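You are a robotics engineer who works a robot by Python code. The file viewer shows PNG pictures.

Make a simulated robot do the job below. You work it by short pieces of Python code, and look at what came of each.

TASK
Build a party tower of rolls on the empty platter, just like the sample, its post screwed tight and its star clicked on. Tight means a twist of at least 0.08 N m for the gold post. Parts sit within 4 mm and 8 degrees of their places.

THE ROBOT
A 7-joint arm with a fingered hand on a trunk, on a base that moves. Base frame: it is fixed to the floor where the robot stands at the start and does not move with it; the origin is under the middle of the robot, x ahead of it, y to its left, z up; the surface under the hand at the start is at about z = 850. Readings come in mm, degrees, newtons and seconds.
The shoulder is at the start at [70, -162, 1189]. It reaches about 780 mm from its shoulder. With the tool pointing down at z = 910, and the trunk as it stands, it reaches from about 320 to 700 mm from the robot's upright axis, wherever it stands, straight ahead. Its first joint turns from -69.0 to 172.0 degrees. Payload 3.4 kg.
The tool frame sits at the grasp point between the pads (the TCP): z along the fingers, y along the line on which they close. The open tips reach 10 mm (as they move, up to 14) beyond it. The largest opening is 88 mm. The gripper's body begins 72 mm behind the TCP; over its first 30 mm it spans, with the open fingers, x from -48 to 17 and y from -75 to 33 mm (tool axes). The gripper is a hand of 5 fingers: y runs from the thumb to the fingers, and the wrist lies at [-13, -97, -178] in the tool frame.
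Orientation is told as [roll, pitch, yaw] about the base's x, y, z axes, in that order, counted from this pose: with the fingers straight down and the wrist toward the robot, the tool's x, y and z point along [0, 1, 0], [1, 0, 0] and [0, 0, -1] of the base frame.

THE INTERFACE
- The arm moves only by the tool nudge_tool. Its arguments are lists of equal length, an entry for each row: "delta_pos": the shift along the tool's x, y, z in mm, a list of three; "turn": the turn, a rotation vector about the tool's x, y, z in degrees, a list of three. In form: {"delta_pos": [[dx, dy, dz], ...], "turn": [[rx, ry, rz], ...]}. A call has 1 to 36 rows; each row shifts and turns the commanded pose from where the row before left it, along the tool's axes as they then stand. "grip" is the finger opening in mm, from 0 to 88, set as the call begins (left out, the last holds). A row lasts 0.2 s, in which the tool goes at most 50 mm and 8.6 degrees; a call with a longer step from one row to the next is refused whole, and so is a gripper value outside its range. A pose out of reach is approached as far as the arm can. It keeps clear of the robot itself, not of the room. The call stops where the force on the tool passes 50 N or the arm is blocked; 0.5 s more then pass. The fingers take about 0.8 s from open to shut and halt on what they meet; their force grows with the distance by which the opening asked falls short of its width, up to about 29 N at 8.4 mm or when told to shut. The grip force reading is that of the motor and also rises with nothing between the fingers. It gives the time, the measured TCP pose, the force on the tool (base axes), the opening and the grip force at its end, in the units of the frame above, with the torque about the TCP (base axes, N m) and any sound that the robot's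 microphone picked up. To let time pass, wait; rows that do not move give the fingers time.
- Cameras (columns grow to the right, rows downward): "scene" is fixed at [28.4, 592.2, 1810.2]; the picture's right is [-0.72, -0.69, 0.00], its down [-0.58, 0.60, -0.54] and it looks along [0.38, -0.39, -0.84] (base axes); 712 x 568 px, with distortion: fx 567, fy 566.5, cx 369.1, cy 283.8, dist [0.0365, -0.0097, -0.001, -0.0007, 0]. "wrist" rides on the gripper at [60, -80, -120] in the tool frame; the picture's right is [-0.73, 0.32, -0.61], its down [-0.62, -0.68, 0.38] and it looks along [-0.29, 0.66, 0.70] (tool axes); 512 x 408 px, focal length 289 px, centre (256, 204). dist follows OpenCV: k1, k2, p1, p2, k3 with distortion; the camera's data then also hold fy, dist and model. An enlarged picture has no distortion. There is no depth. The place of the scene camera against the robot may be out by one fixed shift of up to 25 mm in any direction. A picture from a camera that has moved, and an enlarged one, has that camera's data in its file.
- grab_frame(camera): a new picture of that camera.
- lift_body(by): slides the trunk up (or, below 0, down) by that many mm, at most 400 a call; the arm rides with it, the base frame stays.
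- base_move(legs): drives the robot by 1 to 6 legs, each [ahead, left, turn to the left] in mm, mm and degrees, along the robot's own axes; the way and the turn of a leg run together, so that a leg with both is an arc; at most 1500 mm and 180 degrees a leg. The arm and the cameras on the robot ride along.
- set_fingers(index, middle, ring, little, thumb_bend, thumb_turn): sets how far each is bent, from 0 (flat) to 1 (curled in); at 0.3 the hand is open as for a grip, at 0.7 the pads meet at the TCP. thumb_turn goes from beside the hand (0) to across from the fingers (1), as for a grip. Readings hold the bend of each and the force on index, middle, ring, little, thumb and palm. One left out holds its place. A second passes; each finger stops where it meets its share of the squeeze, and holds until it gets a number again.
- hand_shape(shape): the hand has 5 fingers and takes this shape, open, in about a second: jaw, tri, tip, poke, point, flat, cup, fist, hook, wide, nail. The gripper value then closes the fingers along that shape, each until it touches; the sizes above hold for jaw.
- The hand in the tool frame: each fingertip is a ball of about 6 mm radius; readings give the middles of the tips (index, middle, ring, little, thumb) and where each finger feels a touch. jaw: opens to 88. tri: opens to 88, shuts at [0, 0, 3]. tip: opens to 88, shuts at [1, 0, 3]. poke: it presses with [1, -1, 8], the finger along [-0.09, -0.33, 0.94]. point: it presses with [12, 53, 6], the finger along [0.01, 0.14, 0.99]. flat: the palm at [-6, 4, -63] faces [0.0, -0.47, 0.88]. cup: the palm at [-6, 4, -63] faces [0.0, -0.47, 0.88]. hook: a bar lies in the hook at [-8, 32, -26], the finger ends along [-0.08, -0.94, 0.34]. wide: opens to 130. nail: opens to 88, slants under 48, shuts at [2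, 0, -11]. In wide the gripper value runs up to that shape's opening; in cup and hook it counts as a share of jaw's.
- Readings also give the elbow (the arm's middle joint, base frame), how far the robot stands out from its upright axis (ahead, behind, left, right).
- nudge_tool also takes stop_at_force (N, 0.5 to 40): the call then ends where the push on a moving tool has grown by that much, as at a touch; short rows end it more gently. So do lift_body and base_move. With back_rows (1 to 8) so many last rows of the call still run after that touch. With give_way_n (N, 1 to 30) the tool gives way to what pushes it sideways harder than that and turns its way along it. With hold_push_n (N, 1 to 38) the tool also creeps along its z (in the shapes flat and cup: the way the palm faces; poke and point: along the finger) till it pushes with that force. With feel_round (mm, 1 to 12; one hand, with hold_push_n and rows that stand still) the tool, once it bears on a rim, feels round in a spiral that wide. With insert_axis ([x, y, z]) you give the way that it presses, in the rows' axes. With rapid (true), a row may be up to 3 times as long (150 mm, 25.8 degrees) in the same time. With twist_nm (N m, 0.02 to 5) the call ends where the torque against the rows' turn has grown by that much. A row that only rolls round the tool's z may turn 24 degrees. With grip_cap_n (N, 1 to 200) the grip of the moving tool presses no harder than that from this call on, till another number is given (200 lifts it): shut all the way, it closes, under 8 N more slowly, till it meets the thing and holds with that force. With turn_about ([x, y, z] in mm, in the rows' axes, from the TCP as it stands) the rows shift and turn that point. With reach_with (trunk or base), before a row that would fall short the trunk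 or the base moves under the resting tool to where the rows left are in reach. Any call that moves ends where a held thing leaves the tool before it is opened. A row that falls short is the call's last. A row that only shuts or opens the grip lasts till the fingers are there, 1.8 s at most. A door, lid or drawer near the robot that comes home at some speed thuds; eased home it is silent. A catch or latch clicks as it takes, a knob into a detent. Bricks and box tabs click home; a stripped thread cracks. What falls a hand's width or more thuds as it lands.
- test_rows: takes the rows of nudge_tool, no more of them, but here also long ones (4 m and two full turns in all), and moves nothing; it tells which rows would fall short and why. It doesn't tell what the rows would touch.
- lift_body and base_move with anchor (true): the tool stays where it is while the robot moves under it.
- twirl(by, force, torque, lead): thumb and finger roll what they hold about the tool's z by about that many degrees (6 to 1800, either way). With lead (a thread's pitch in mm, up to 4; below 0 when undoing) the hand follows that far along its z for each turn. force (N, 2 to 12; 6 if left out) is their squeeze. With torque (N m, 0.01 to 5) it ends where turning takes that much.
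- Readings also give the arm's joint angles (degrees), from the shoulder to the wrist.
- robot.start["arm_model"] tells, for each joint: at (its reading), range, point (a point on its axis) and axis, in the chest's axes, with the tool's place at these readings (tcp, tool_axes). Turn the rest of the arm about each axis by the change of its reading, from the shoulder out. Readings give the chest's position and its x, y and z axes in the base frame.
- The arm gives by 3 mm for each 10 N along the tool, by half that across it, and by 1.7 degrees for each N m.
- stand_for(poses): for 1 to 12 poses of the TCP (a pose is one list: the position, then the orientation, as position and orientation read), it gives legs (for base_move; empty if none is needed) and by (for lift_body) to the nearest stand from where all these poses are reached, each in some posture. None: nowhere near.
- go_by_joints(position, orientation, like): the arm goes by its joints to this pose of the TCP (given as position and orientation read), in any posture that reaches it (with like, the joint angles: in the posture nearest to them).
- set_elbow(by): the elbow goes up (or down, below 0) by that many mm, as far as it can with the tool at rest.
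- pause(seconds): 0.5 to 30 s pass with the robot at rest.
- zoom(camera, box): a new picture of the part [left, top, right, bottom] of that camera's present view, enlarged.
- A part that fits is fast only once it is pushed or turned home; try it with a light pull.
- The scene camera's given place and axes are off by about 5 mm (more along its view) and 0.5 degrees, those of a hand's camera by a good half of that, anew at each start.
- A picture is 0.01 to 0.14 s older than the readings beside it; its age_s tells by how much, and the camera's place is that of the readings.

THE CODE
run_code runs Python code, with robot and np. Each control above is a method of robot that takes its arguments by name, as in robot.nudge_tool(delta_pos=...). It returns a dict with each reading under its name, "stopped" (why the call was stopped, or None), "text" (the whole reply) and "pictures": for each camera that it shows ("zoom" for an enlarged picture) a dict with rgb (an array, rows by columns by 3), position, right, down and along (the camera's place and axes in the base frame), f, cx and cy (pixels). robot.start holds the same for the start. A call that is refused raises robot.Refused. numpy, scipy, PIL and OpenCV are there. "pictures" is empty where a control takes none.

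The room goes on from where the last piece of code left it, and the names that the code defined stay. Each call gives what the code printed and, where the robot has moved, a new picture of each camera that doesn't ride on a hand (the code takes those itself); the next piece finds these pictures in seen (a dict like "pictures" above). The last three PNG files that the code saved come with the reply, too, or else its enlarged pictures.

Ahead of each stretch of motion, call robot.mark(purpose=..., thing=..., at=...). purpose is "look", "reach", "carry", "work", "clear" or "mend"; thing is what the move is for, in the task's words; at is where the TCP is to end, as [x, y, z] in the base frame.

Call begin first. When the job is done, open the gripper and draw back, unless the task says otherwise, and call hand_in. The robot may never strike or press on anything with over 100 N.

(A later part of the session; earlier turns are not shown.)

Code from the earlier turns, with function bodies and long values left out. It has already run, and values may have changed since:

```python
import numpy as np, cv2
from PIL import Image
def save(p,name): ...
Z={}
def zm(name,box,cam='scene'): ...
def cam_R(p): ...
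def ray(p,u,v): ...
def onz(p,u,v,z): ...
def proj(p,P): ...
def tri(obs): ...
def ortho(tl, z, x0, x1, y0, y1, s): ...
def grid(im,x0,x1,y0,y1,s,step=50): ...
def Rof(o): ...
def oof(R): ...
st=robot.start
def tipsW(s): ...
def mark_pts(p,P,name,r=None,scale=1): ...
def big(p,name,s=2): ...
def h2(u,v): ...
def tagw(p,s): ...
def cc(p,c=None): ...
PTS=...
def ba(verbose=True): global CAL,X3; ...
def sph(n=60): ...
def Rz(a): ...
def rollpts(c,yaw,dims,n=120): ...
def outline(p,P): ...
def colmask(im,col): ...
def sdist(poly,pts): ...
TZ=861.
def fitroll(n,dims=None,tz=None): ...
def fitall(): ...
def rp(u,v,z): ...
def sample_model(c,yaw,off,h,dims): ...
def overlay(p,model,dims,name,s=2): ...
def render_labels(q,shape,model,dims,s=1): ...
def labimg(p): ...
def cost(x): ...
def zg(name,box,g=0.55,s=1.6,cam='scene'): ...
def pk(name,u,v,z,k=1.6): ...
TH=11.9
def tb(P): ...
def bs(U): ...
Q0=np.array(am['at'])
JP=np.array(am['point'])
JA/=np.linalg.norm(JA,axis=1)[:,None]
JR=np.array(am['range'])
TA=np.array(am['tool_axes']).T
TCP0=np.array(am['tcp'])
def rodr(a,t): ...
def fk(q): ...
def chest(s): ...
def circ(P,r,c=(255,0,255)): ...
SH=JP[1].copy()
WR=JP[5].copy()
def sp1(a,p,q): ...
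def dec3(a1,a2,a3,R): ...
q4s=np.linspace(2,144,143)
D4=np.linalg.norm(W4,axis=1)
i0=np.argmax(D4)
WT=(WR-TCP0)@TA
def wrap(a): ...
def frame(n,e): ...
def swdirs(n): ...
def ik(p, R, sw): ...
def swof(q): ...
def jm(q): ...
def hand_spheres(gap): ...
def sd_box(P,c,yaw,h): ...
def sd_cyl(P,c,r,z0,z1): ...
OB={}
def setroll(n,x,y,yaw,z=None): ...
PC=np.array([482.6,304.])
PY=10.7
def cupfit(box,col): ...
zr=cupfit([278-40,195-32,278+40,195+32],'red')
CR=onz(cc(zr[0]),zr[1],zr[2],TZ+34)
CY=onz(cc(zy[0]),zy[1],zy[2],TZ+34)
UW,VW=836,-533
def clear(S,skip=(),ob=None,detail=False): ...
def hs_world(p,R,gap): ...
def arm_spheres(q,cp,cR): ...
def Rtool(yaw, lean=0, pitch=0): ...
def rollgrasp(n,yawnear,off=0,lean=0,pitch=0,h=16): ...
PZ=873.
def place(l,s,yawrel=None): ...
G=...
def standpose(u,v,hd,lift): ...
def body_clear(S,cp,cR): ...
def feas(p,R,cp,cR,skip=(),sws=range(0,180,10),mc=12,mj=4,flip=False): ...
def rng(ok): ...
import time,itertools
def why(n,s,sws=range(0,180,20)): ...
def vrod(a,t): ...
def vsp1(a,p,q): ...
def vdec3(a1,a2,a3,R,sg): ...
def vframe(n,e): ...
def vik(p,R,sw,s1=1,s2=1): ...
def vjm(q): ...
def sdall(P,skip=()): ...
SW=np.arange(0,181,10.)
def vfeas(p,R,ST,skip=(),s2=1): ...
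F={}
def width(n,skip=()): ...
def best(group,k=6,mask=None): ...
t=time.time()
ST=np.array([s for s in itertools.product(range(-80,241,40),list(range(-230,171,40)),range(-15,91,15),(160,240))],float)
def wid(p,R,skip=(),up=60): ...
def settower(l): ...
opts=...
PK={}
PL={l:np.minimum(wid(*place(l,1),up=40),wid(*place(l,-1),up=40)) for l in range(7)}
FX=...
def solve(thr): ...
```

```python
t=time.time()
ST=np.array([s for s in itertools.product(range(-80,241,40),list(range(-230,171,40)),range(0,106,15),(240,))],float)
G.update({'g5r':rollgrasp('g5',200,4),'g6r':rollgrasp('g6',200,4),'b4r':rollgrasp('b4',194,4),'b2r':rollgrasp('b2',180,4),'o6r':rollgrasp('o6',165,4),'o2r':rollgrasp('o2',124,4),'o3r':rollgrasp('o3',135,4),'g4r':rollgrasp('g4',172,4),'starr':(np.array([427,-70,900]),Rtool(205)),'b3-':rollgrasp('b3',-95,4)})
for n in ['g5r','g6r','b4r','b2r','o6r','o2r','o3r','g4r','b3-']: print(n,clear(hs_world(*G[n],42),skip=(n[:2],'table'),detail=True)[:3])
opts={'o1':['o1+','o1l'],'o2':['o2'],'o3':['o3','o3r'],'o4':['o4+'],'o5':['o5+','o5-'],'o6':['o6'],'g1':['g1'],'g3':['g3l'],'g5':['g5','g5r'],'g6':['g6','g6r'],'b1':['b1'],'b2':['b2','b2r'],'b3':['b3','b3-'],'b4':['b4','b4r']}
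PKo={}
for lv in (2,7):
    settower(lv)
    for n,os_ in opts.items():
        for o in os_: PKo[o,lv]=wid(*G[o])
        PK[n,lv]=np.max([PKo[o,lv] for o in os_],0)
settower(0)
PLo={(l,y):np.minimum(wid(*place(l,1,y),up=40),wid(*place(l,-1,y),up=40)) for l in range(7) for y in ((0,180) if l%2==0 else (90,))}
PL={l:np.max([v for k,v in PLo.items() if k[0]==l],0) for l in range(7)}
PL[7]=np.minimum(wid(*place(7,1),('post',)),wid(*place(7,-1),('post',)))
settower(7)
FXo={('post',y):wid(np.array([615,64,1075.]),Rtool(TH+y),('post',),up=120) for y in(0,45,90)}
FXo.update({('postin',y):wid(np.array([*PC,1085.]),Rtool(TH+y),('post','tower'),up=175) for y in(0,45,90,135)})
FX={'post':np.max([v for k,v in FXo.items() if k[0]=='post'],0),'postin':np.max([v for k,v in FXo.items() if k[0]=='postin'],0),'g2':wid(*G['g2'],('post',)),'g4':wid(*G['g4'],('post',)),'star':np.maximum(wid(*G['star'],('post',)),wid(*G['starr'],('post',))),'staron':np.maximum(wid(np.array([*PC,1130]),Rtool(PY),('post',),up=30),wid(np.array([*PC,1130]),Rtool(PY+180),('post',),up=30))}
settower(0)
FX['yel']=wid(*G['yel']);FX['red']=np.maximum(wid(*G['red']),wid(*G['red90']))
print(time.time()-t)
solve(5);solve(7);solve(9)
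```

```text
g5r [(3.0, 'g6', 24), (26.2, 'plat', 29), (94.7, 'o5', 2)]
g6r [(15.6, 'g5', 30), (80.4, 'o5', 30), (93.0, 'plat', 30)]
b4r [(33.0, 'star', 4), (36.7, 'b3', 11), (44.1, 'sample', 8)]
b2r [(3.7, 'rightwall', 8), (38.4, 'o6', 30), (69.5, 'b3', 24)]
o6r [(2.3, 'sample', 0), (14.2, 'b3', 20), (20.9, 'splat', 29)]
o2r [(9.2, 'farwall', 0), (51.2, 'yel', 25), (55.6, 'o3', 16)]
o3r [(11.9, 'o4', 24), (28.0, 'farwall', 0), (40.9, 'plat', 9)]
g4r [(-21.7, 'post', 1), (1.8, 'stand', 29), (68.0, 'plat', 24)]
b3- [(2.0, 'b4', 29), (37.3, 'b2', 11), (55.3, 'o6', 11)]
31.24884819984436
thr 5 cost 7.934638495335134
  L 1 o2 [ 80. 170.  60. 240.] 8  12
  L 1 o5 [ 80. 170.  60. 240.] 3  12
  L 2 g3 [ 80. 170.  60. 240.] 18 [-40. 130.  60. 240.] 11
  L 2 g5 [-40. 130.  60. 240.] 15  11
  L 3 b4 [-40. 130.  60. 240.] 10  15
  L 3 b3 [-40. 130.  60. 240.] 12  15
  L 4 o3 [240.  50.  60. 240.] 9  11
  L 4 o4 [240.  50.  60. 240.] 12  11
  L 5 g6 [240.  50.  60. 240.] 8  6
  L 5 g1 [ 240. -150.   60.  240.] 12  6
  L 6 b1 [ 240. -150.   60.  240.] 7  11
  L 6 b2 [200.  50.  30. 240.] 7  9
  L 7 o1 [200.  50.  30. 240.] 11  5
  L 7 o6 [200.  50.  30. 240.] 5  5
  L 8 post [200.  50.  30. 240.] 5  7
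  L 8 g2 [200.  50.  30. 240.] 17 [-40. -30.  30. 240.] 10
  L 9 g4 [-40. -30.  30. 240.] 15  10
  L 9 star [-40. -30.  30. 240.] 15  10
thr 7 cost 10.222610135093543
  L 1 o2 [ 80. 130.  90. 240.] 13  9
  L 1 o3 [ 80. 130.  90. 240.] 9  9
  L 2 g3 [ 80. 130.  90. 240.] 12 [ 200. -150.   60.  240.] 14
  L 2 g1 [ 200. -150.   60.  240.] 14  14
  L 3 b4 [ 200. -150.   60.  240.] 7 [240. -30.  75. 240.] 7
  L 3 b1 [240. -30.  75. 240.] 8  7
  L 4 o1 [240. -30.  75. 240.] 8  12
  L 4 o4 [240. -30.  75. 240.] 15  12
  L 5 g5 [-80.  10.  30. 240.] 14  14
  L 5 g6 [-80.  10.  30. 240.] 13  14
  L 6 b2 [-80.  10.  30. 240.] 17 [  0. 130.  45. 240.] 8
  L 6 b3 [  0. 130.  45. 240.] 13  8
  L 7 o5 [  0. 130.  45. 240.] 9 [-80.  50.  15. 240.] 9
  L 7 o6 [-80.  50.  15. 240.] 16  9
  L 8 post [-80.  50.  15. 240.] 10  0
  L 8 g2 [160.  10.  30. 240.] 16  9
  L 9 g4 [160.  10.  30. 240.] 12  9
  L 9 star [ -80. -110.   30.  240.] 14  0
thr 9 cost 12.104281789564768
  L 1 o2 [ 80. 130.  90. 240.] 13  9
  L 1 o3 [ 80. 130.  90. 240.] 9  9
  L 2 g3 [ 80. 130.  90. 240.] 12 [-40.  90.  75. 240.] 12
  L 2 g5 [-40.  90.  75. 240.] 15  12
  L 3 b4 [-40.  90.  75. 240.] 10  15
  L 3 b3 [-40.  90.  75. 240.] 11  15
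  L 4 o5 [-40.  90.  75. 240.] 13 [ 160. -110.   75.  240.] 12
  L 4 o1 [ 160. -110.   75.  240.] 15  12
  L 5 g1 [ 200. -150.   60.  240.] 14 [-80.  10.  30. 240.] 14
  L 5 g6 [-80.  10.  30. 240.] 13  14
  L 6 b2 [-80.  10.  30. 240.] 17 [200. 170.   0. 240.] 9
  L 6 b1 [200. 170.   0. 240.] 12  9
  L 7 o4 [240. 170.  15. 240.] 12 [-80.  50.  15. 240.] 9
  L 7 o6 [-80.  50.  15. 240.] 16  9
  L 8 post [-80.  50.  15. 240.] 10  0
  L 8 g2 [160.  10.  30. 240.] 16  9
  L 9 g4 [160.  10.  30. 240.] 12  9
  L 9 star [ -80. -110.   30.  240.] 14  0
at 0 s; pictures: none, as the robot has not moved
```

```python
ST=np.array([s for s in itertools.product(range(40,221,20),list(range(30,171,20)),range(40,101,10),(200,240))],float)
RINGL=np.array([463.9,403.1]);RINGR=np.array([501.1,204.8])
W_={}
for y in(0,30,60): 
    W_['yel',y]=wid(np.array([*CY[:2],TZ+26]),Rtool(TH+y));
for y in(-30,0,60,90): W_['red',y]=wid(np.array([*CR[:2],TZ+26]),Rtool(TH+y))
for y in(0,30,60,90):
    W_['yelP',y]=wid(np.array([*RINGL,PZ+26]),Rtool(TH+y));W_['redP',y]=wid(np.array([*RINGR,PZ+26]),Rtool(TH+y))
for n in('o2','o3','g3l','b1','o4+','o5+','o1+'): W_[n,0]=wid(*G[n])
for l in(0,1,2): W_['L%d'%(l+1),0]=np.minimum(wid(*place(l,1),up=40),wid(*place(l,-1),up=40))
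grp=['yel','yelP','red','redP','o2','o3','g3l','L1','L2']
M=np.array([np.max([v for k,v in W_.items() if k[0]==g],0) for g in grp]);sc=M.min(0)*10+np.minimum(M,12).mean(0)
print(list(W_))
for i in np.argsort(-sc)[:8]: print(ST[i],[int(v[i]) for v in W_.values()])
for y in range(-60,121,15): print(y,clear(hs_world(np.array([*CR[:2],TZ+26]),Rtool(TH+y),58),skip=('red','table'),detail=True)[:3],clear(hs_world(np.array([*CY[:2],TZ+26]),Rtool(TH+y),58),skip=('yel','table'),detail=True)[:2])
```

```text
[('yel', 0), ('yel', 30), ('yel', 60), ('red', -30), ('red', 0), ('red', 60), ('red', 90), ('yelP', 0), ('redP', 0), ('yelP', 30), ('redP', 30), ('yelP', 60), ('redP', 60), ('yelP', 90), ('redP', 90), ('o2', 0), ('o3', 0), ('g3l', 0), ('b1', 0), ('o4+', 0), ('o5+', 0), ('o1+', 0), ('L1', 0), ('L2', 0), ('L3', 0)]
[100. 130.  70. 240.] [16, 0, 0, 19, 0, 0, 0, 4, 8, 14, 4, 16, 5, 13, 5, 6, 5, 19, 0, 15, 13, 0, 6, 8, 2]
[100. 170.  70. 240.] [16, 17, 0, 19, 0, 0, 0, 3, 5, 14, 2, 15, 4, 13, 4, 6, 5, 19, 0, 15, 13, 0, 9, 7, 5]
[100. 150.  70. 240.] [16, 17, 0, 19, 0, 0, 0, 4, 4, 14, 3, 16, 4, 13, 5, 6, 5, 19, 0, 15, 13, 0, 7, 7, 3]
[100. 170.  60. 240.] [16, 16, 0, 19, 0, 0, 0, 4, 13, 14, 7, 15, 7, 12, 6, 6, 4, 18, 0, 15, 13, 0, 7, 10, 3]
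[120. 170.  60. 240.] [16, 16, 0, 18, 0, 0, 0, 1, 12, 13, 6, 14, 5, 12, 5, 5, 4, 18, 0, 14, 13, 0, 5, 12, 3]
[120. 150.  60. 240.] [16, 16, 0, 18, 0, 0, 0, 2, 13, 13, 7, 15, 7, 12, 6, 5, 4, 18, 14, 14, 14, 0, 5, 12, 2]
[120. 170.  50. 240.] [15, 15, 0, 17, 0, 0, 0, 2, 12, 14, 14, 15, 12, 13, 9, 4, 4, 17, 14, 14, 13, 0, 5, 12, 2]
[140. 170.  50. 240.] [15, 15, 0, 17, 0, 0, 0, 1, 11, 13, 12, 15, 10, 13, 9, 4, 4, 17, 12, 14, 13, 0, 4, 12, 2]
-60 [(10.7, 'o1', 19), (23.0, 'g3', 29), (32.6, 'farwall', 12)] [(26.0, 'o3', 29), (27.3, 'farwall', 12)]
-45 [(11.7, 'o1', 24), (15.7, 'g3', 29), (25.1, 'farwall', 12)] [(19.4, 'o3', 29), (19.9, 'farwall', 12)]
-30 [(9.9, 'g3', 29), (13.3, 'o1', 24), (20.1, 'farwall', 12)] [(14.8, 'farwall', 12), (16.5, 'o3', 29)]
-15 [(6.2, 'g3', 29), (17.4, 'o1', 24), (17.8, 'farwall', 12)] [(12.6, 'farwall', 12), (18.4, 'o3', 29)]
0 [(4.0, 'post', 0), (4.7, 'g3', 29), (18.5, 'farwall', 17)] [(13.2, 'farwall', 17), (23.9, 'o3', 29)]
15 [(5.2, 'post', 0), (5.7, 'g3', 29), (10.6, 'farwall', 27)] [(5.3, 'farwall', 27), (31.1, 'o3', 29)]
30 [(6.1, 'farwall', 27), (11.3, 'g3', 29), (21.0, 'post', 0)] [(0.8, 'farwall', 27), (39.5, 'o3', 29)]
45 [(5.3, 'farwall', 27), (15.4, 'post', 8), (19.6, 'g3', 29)] [(0.1, 'farwall', 27), (43.1, 'o2', 29)]
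60 [(8.3, 'farwall', 27), (20.4, 'o1', 29), (20.7, 'post', 8)] [(3.1, 'farwall', 27), (39.0, 'o2', 29)]
75 [(14.9, 'farwall', 27), (17.7, 'o1', 29), (37.4, 'g3', 29)] [(9.6, 'farwall', 27), (38.5, 'o2', 29)]
90 [(5.5, 'farwall', 0), (17.2, 'o1', 29), (35.5, 'g3', 9)] [(0.3, 'farwall', 0), (38.4, 'o3', 9)]
105 [(-19.1, 'farwall', 0), (19.0, 'o1', 29), (26.5, 'g3', 9)] [(-24.4, 'farwall', 0), (29.4, 'o3', 9)]
120 [(-41.2, 'farwall', 0), (18.5, 'g3', 9), (23.1, 'o1', 29)] [(-46.5, 'farwall', 0), (21.7, 'o3', 9)]
at 0 s; pictures: none, as the robot has not moved
```

```python
def why2(p,R,s,sws=range(0,181,20),skip=()):
    cp,cR=standpose(*s) if len(s)==4 else s;pl=(p-cp)@cR;Rl=cR.T@R;sws=np.array(list(sws),float)
    q,ok,E,W=vik(np.tile(pl,(len(sws),1)),np.tile(Rl,(len(sws),1,1)),sws)
    if not ok[0]: print('  out of reach',np.linalg.norm(W[0]-SH));return
    for i,sw in enumerate(sws):
        S=arm_spheres(q[i],cp,cR);print('  ',sw,q[i].round(),'jm',round(jm(q[i])),clear(S,skip),'body',round(body_clear(np.vstack([S[:5],hs_world(p,R,42)[:2]]),cp,cR)))
s=(100,150,72,240)
for n in('yel','o2','o3','L1','L2','red'): print(n);why2(*G[n],s)
```

```text
yel
   0.0 [  53.   45. -152.   33.   76.  -13.  121.] jm -5 (142.6, 'farwall', 0) body 245
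   20.0 [  48.   49. -129.   33.   64.  -18.  113.] jm 18 (141.8, 'farwall', 0) body 249
   40.0 [  41.   51. -104.   33.   54.  -23.  105.] jm 31 (141.8, 'farwall', 0) body 250
   60.0 [ 33.  51. -78.  33.  43. -28.  95.] jm 31 (142.6, 'farwall', 0) body 249
   80.0 [ 25.  49. -53.  33.  32. -32.  86.] jm 31 (144.2, 'farwall', 0) body 245
   100.0 [ 20.  45. -30.  33.  21. -34.  76.] jm 31 (146.4, 'farwall', 0) body 239
   120.0 [ 18.  41.  -9.  33.  11. -36.  66.] jm 31 (148.9, 'farwall', 0) body 231
   140.0 [ 18.  35.  10.  33.  -0. -37.  56.] jm 31 (151.3, 'farwall', 0) body 222
   160.0 [ 20.  31.  28.  33. -11. -36.  45.] jm 31 (153.5, 'farwall', 0) body 214
   180.0 [ 23.  26.  46.  33. -22. -34.  35.] jm 31 (155.1, 'farwall', 0) body 208
o2
   0.0 [  55.   47. -153.   44.  106.  -37.  141.] jm -6 (158.0, 'farwall', 0) body 253
   20.0 [  48.   53. -129.   44.   87.  -45.  143.] jm 18 (156.9, 'farwall', 0) body 258
   40.0 [  38.   56. -101.   44.   70.  -53.  141.] jm 28 (157.1, 'farwall', 0) body 260
   60.0 [ 26.  55. -73.  44.  54. -61. 136.] jm 20 (158.7, 'farwall', 0) body 258
   80.0 [ 16.  52. -46.  44.  39. -66. 130.] jm 15 (161.4, 'farwall', 0) body 252
   100.0 [ 10.  46. -22.  44.  23. -71. 122.] jm 10 (160.2, 'o3', 0) body 243
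   120.0 [  8.  39.  -2.  44.   8. -73. 114.] jm 8 (157.1, 'o3', 0) body 225
   140.0 [  9.  33.  16.  44.  -8. -73. 106.] jm 8 (154.4, 'o3', 0) body 211
   160.0 [ 12.  26.  33.  44. -24. -71.  97.] jm 10 (152.4, 'o3', 0) body 204
   180.0 [ 17.  21.  50.  44. -39. -66.  90.] jm 15 (151.2, 'o3', 0) body 194
o3
   0.0 [  61.   33. -163.   39.  115.  -41.  138.] jm -16 (167.5, 'tray', 0) body 227
   20.0 [  57.   39. -142.   39.   94.  -48.  140.] jm 5 (167.2, 'o4', 0) body 233
   40.0 [  51.   42. -119.   39.   76.  -55.  139.] jm 26 (165.9, 'o4', 0) body 236
   60.0 [ 43.  44. -94.  39.  59. -62. 136.] jm 19 (163.8, 'o4', 0) body 235
   80.0 [ 34.  43. -69.  39.  42. -67. 131.] jm 14 (161.3, 'o4', 0) body 231
   100.0 [ 27.  40. -46.  39.  26. -71. 125.] jm 10 (158.5, 'o4', 0) body 224
   120.0 [ 23.  35. -24.  39.  10. -74. 117.] jm 7 (155.8, 'o4', 0) body 214
   140.0 [ 21.  29.  -4.  39.  -7. -74. 110.] jm 7 (153.6, 'o4', 0) body 203
   160.0 [ 22.  23.  15.  39. -23. -72. 103.] jm 9 (152.1, 'o4', 0) body 192
   180.0 [ 25.  17.  33.  39. -40. -68.  96.] jm 13 (151.6, 'o4', 0) body 182
L1
   0.0 [  53.   61. -147.  100.    5.  -64. -176.] jm -4 (183.6, 'socket', 0) body 237
   20.0 [  26.   70. -108.  100.    1.  -65.  165.] jm 7 (183.4, 'socket', 0) body 237
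   40.0 [-13.  68. -57. 100.  -2. -65. 147.] jm 16 (176.6, 'post', 3) body 237
   60.0 [-33.  57. -25. 100.  -6. -63. 129.] jm 18 (155.3, 'post', 4) body 226
   80.0 [-39.  43.  -6. 100.  -9. -61. 111.] jm 20 (161.5, 'post', 4) body 181
   100.0 [-39.  29.   8. 100. -11. -59.  92.] jm 22 (173.6, 'plat', 0) body 125
   120.0 [-35.  16.  21. 100. -12. -55.  73.] jm 26 (168.3, 'plat', 0) body 64
   140.0 [-28.   3.  34. 100. -11. -52.  53.] jm 26 (162.6, 'g5', 0) body 3
   160.0 [-19.  -8.  48. 100.  -9. -49.  32.] jm 15 (155.4, 'g5', 0) body -29
   180.0 [ -7. -15.  65. 100.  -6. -47.  10.] jm 8 (150.6, 'g5', 0) body 25
L2
   0.0 [  48.   76. -139.   93.  -81.  -37.  160.] jm 8 (153.5, 'post', 0) body 297
   20.0 [-17.  79. -60.  93. -92. -22. 158.] jm 14 (143.0, 'post', 0) body 285
   40.0 [ -47.   68.  -16.   93. -123.   -7.  177.] jm -5 (135.1, 'post', 0) body 258
   60.0 [-50.  55.   2.  93. 106. -11. -64.] jm 16 (128.5, 'post', 1) body 225
   80.0 [-47.  42.  14.  93.  88. -27. -58.] jm 19 (129.7, 'post', 1) body 183
   100.0 [-42.  29.  26.  93.  78. -42. -61.] jm 24 (136.8, 'post', 0) body 134
   120.0 [-34.  18.  38.  93.  69. -57. -67.] jm 24 (145.7, 'post', 0) body 84
   140.0 [-24.   9.  51.  93.  60. -71. -75.] jm 10 (156.6, 'post', 0) body 39
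   160.0 [-13.   1.  65.  93.  49. -84. -84.] jm -3 (168.2, 'post', 0) body 24
   180.0 [ -1.  -3.  80.  93.  37. -94. -95.] jm -13 (170.7, 'socket', 0) body 63
red
   0.0 [ -6.  63. -83.  30.  61.  -6. 127.] jm 28 (38.4, 'post', 0) body 251
   20.0 [-16.  62. -55.  30.  60. -11. 108.] jm 28 (35.3, 'post', 0) body 244
   40.0 [-22.  58. -30.  30.  54. -16.  95.] jm 28 (32.5, 'post', 0) body 235
   60.0 [-25.  54.  -9.  30.  46. -20.  83.] jm 28 (30.4, 'post', 0) body 225
   80.0 [-25.  49.  11.  30.  37. -24.  72.] jm 28 (29.4, 'post', 0) body 214
   100.0 [-23.  45.  29.  30.  28. -27.  61.] jm 28 (29.6, 'post', 0) body 204
   120.0 [-19.  41.  45.  30.  18. -29.  50.] jm 28 (30.9, 'post', 0) body 196
   140.0 [-14.  38.  62.  30.   9. -30.  39.] jm 28 (33.2, 'post', 0) body 192
   160.0 [ -8.  36.  78.  30.  -1. -31.  28.] jm 28 (36.0, 'post', 0) body 192
   180.0 [ -2.  36.  94.  30. -11. -30.  17.] jm 28 (39.2, 'post', 0) body 197
at 0 s; pictures: none, as the robot has not moved
```

```python
LOG=[]
def show(s):
    U=tb(s['position']);o=s['orientation']
    print('t',s['clock'],'stop',s['stopped'],'| pos',s['position'],'tb',U,'ori',o,'| F',s['contact_force'],'gap',s['finger_gap'],'ff',s['finger forces'],'| q',s['joint angles'],'sw',round(swof(np.array(s['joint angles']))),'| base',s['robot x, y, heading'],'chest z',s['chest position'][2])
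    for k in s:
        if k not in st and k not in('text',): print('   ',k,s[k])
def upd(s,quiet=False):
    global S
    S=s;LOG.append({k:v for k,v in s.items() if k!='pictures'})
    if not quiet: show(s)
    return s
def wpic(box=None):
    p=(robot.grab_frame(camera='wrist')['pictures']['wrist'] if box is None else robot.zoom(camera='wrist',box=[int(round(b)) for b in box])['pictures']['zoom'])
    return tagw(p,S)
robot.mark(purpose='reach',thing='yellow dip',at=[float(CY[0]),float(CY[1]),887.])
upd(robot.lift_body(by=240))
w1=wpic();big(w1,'w1.png')
print(S['text'])
```

```text
t 3.6 stop None | pos [433.9, -141.9, 1414.7] tb [ 395.3 -228.3 1414.7] ori [0.2, 0.1, 0.0] | F [0.3, 0.1, -0.3] gap 87.8 ff [0.0, 0.0, 0.0, 0.0, 0.0, 0.0] | q [133.2, 52.4, -103.4, 125.2, 88.2, -80.9, 72.5] sw 81 | base [-2.2, 0.7, -0.1] chest z 1424.6
clock: 3.6
position: [433.9, -141.9, 1414.7]
orientation: [0.2, 0.1, 0.0]
contact_force: [0.3, 0.1, -0.3]
torque: [0.0, -0.01, -0.04]
finger_gap: 87.8
gripper_force: 0.1
shape: jaw
bend: [0.3, 0.3, 0.3, 0.3, 0.3, 0.97]
finger forces: [0.0, 0.0, 0.0, 0.0, 0.0, 0.0]
fingertips: [[4.9, 48.6, 1.1], [-10.2, 50.2, 3.5], [-22.6, 50.5, 0.3], [-36.0, 48.5, -16.1], [-0.8, -49.7, 0.9]]
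joint angles: [133.2, 52.4, -103.4, 125.2, 88.2, -80.9, 72.5]
elbow: [226.6, -390.1, 1565.9]
trunk travel left (down, up): [-915.0, 25.0]
robot x, y, heading: [-2.2, 0.7, -0.1]
stands out: [498.0, 261.0, 261.0, 458.0]
chest position: [1.4, -2.4, 1424.6]
chest axes: [[1.0, 0.0, -0.0005], [0.0, 1.0, 0.0018], [0.0005, -0.0018, 1.0]]
at 4 s; pictures: scene, w1.png
```

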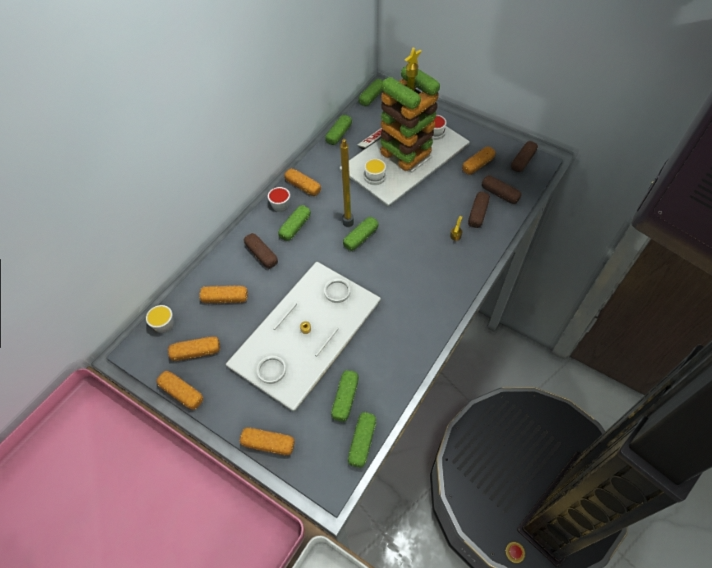

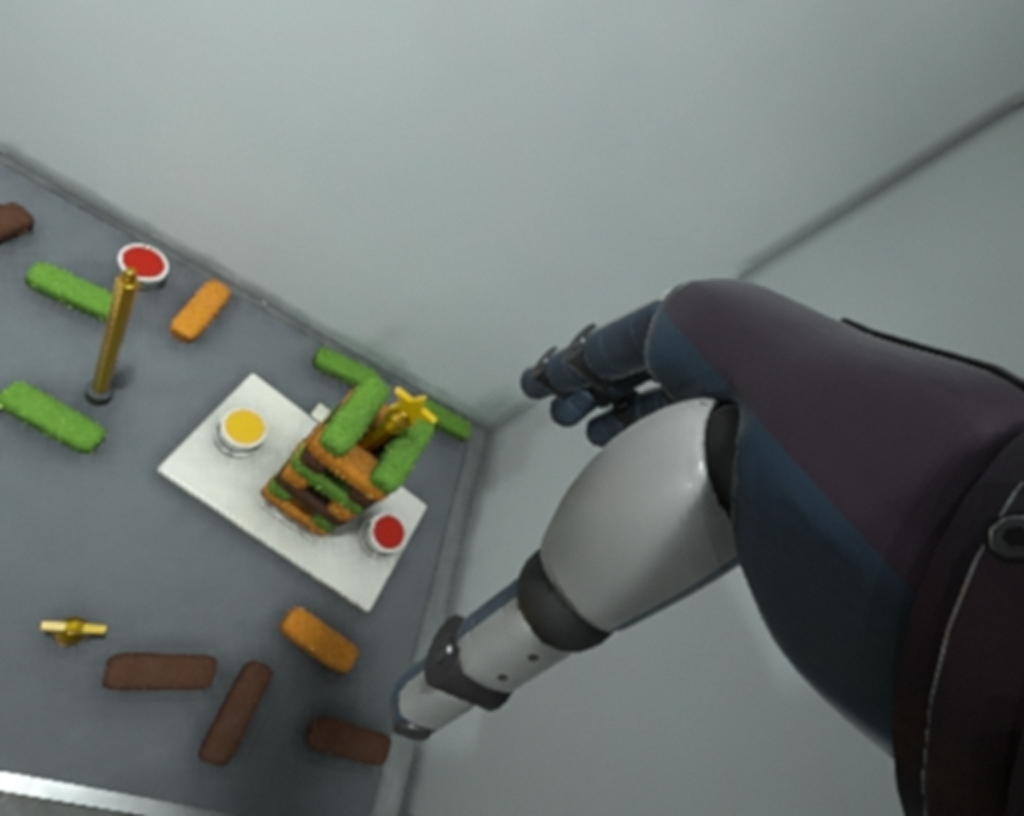

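```python
Z['w1a']=wpic([70,170,250,314]);Z['w1b']=wpic([0,100,130,204]);Z['w1c']=wpic([5,280,85,344])
for k in('w1a','w1b','w1c'):
    mark_pts(cc(Z[k]),np.array(list(X3.values())+[CR]),k+'.png',None,2)
```

```text
at 4 s; pictures: w1a.png, w1b.png, w1c.png
```

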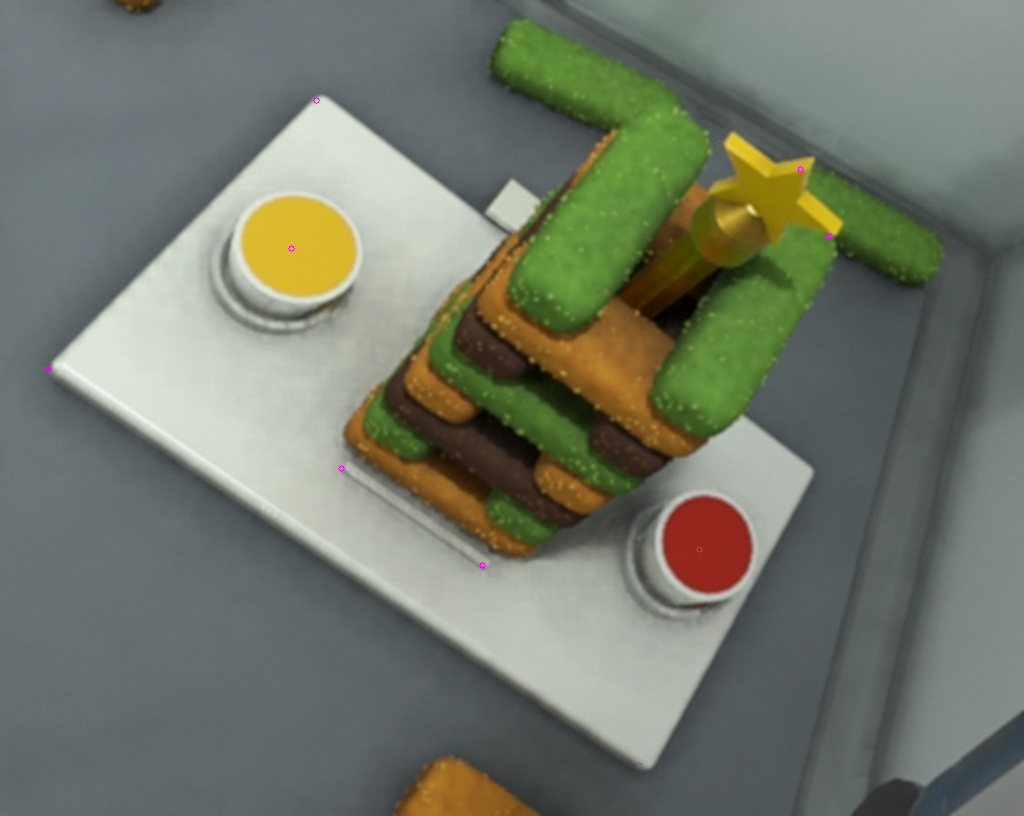

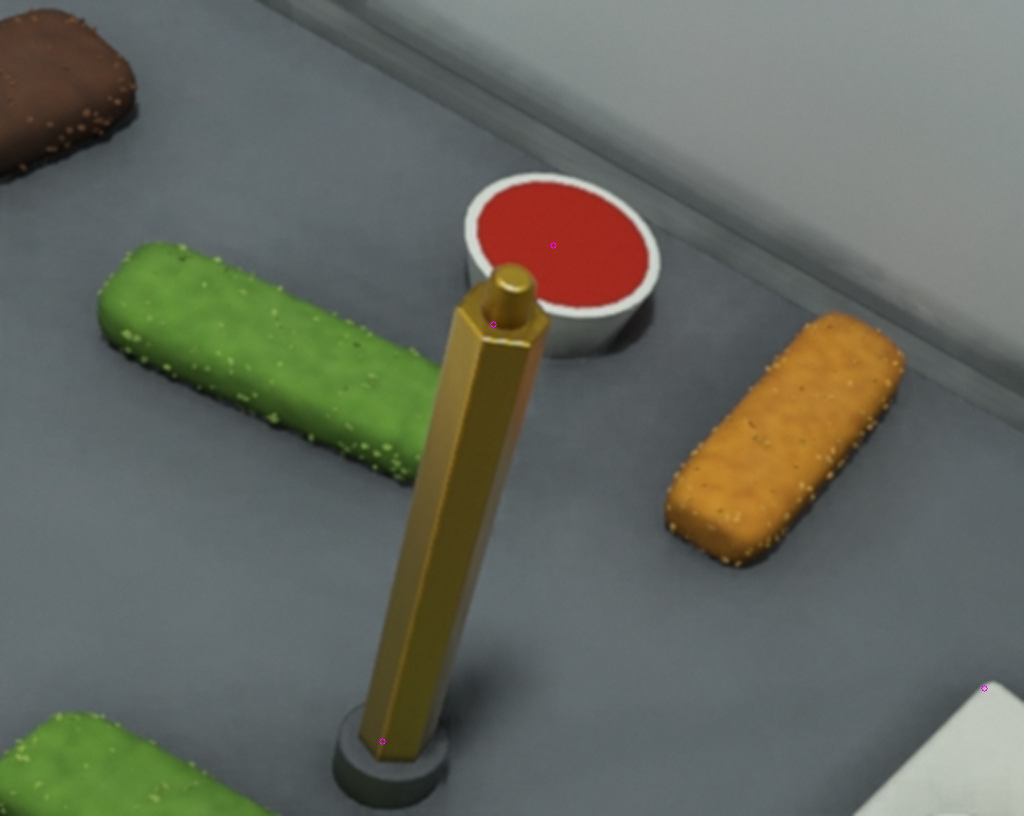

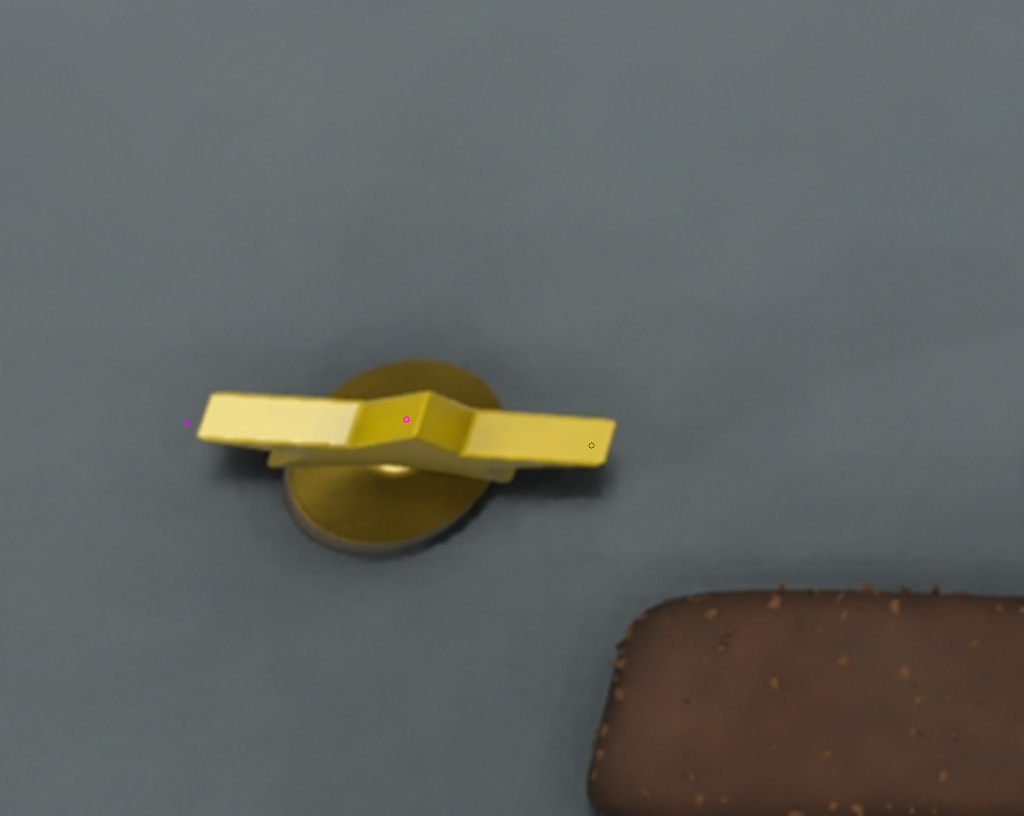

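```python
for n,u,v in [('startop',807,161),('starL',729,137),('starR',841,231),('yel',299,245),('red',708,544),('cFL',322,97),('cNL',54,367),('cNR',646,764),('r1',347,464),('r2',489,561)]: PTS[n].append((Z['w1a'],*h2(u,v)))
PTS['posttop'].append((Z['w1b'],*h2(504,314)));PTS['stand'].append((Z['w1b'],*h2(397,739)))
for n,u,v in [('lstar',424,415),('lstarL',205,415),('lstarR',610,443)]: PTS[n].append((Z['w1c'],*h2(u,v)))
PTS['cupR']=[zr,(Z['w1b'],*h2(562,243))]
def leg_to(u,v,hd):
    x,y,h=S['robot x, y, heading'];t=bs([u,v,0])[:2];th=np.radians(TH+hd-h)
    d=Rz(-h)[:2,:2]@(t-[x,y])
    if abs(th)>1e-3: d=Rz(-np.degrees(th)/2)[:2,:2]@d/(2*np.sin(th/2)/th)
    return [float(d[0]),float(d[1]),float(np.degrees(th))]
L=leg_to(105,150,72);print(L)
upd(robot.base_move(legs=[L]))
print(tb([*S['robot x, y, heading'][:2],0]))
w2=wpic();big(w2,'w2.png')
```

```text
[183.06240010415195, 82.61619907799158, 84.0]
t 8.0 stop None | pos [264.9, 584.2, 1415.5] tb [ 379.7  517.  1415.5] ori [0.1, 0.0, 83.4] | F [0.2, -0.1, -0.6] gap 87.8 ff [0.1, 0.1, 0.1, 0.0, 0.0, 0.1] | q [133.2, 52.4, -103.3, 125.2, 88.3, -81.0, 72.5] sw 81 | base [74.2, 169.5, 83.4] chest z 1425.1
[107.6 150.6   0. ]
at 8 s; pictures: scene, w2.png
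```

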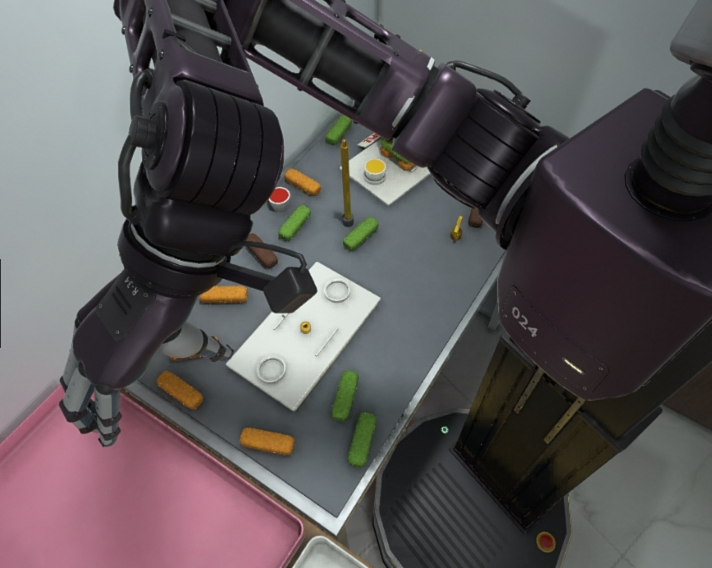

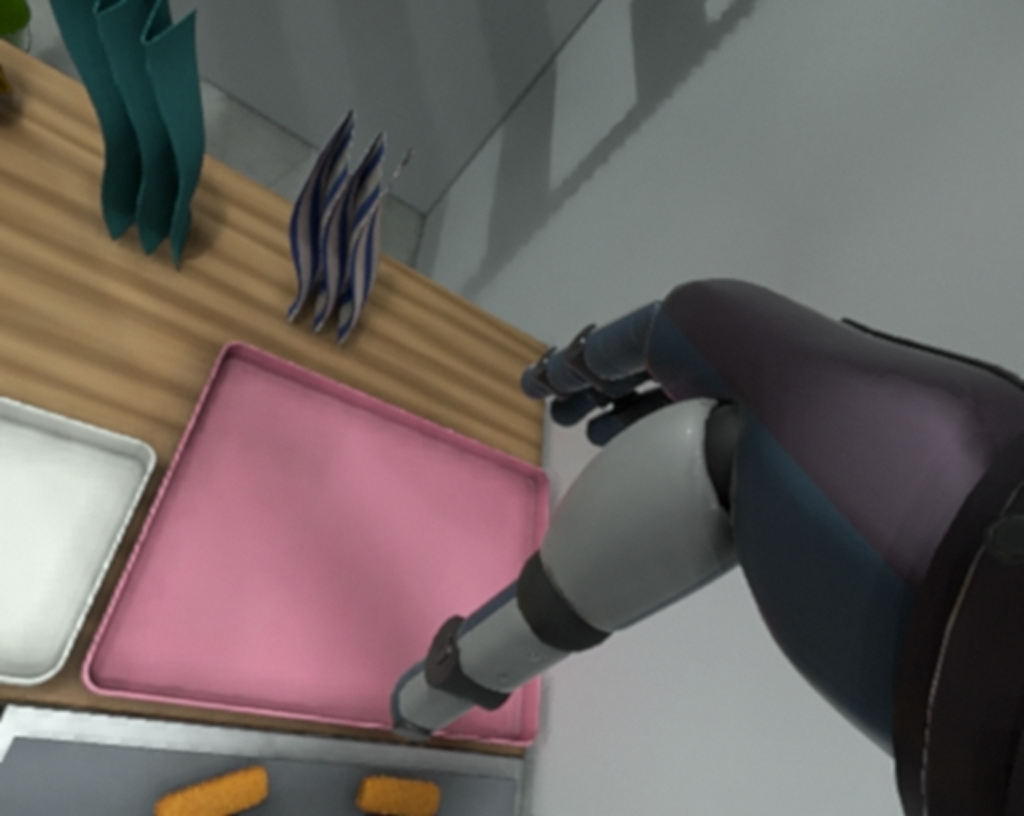

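```python
Sj=S
hz=zm('hand2',[40,310,240,470]);mark_pts(cc(hz),tipsW(S),'hand2.png',6,2)
upd(robot.hand_shape(shape='tri'));print(S['fingertips'],S['bend'],S['stands out'])
hz=zm('hand3',[40,310,240,470]);mark_pts(cc(hz),tipsW(S),'hand3.png',6,2);S3=S
Z['w2a']=wpic([0,306,128,408]);Z['w2b']=wpic([160,306,288,408])
im=np.hstack([Z['w2a']['rgb'],Z['w2b']['rgb']]).astype(np.uint8);Image.fromarray(cv2.resize(im,None,fx=1.5,fy=1.5)).save('w2ab.png')
```

```text
hand2 (571, 712, 3) 2031.6 1168.5 -93.7
t 8.9 stop None | pos [265.3, 583.9, 1415.5] tb [ 380.   516.6 1415.5] ori [0.1, 0.0, 83.4] | F [0.4, -0.1, 0.9] gap 85.8 ff [0.0, 0.0, 0.0, 0.0, 0.0, 0.0] | q [133.2, 52.4, -103.3, 125.2, 88.3, -81.0, 72.5] sw 81 | base [74.2, 169.5, 83.4] chest z 1425.1
[[7.6, 48.9, 2.6], [-6.8, 49.7, 3.3], [-21.2, -5.7, -41.8], [-31.2, -9.1, -46.4], [-0.8, -49.7, 0.9]] [0.31, 0.3, 0.91, 0.92, 0.3, 0.97] [498.0, 261.0, 261.0, 458.0]
hand3 (571, 712, 3) 2031.6 1168.5 -93.7
at 9 s; pictures: scene, hand2.png, hand3.png, w2ab.png
```

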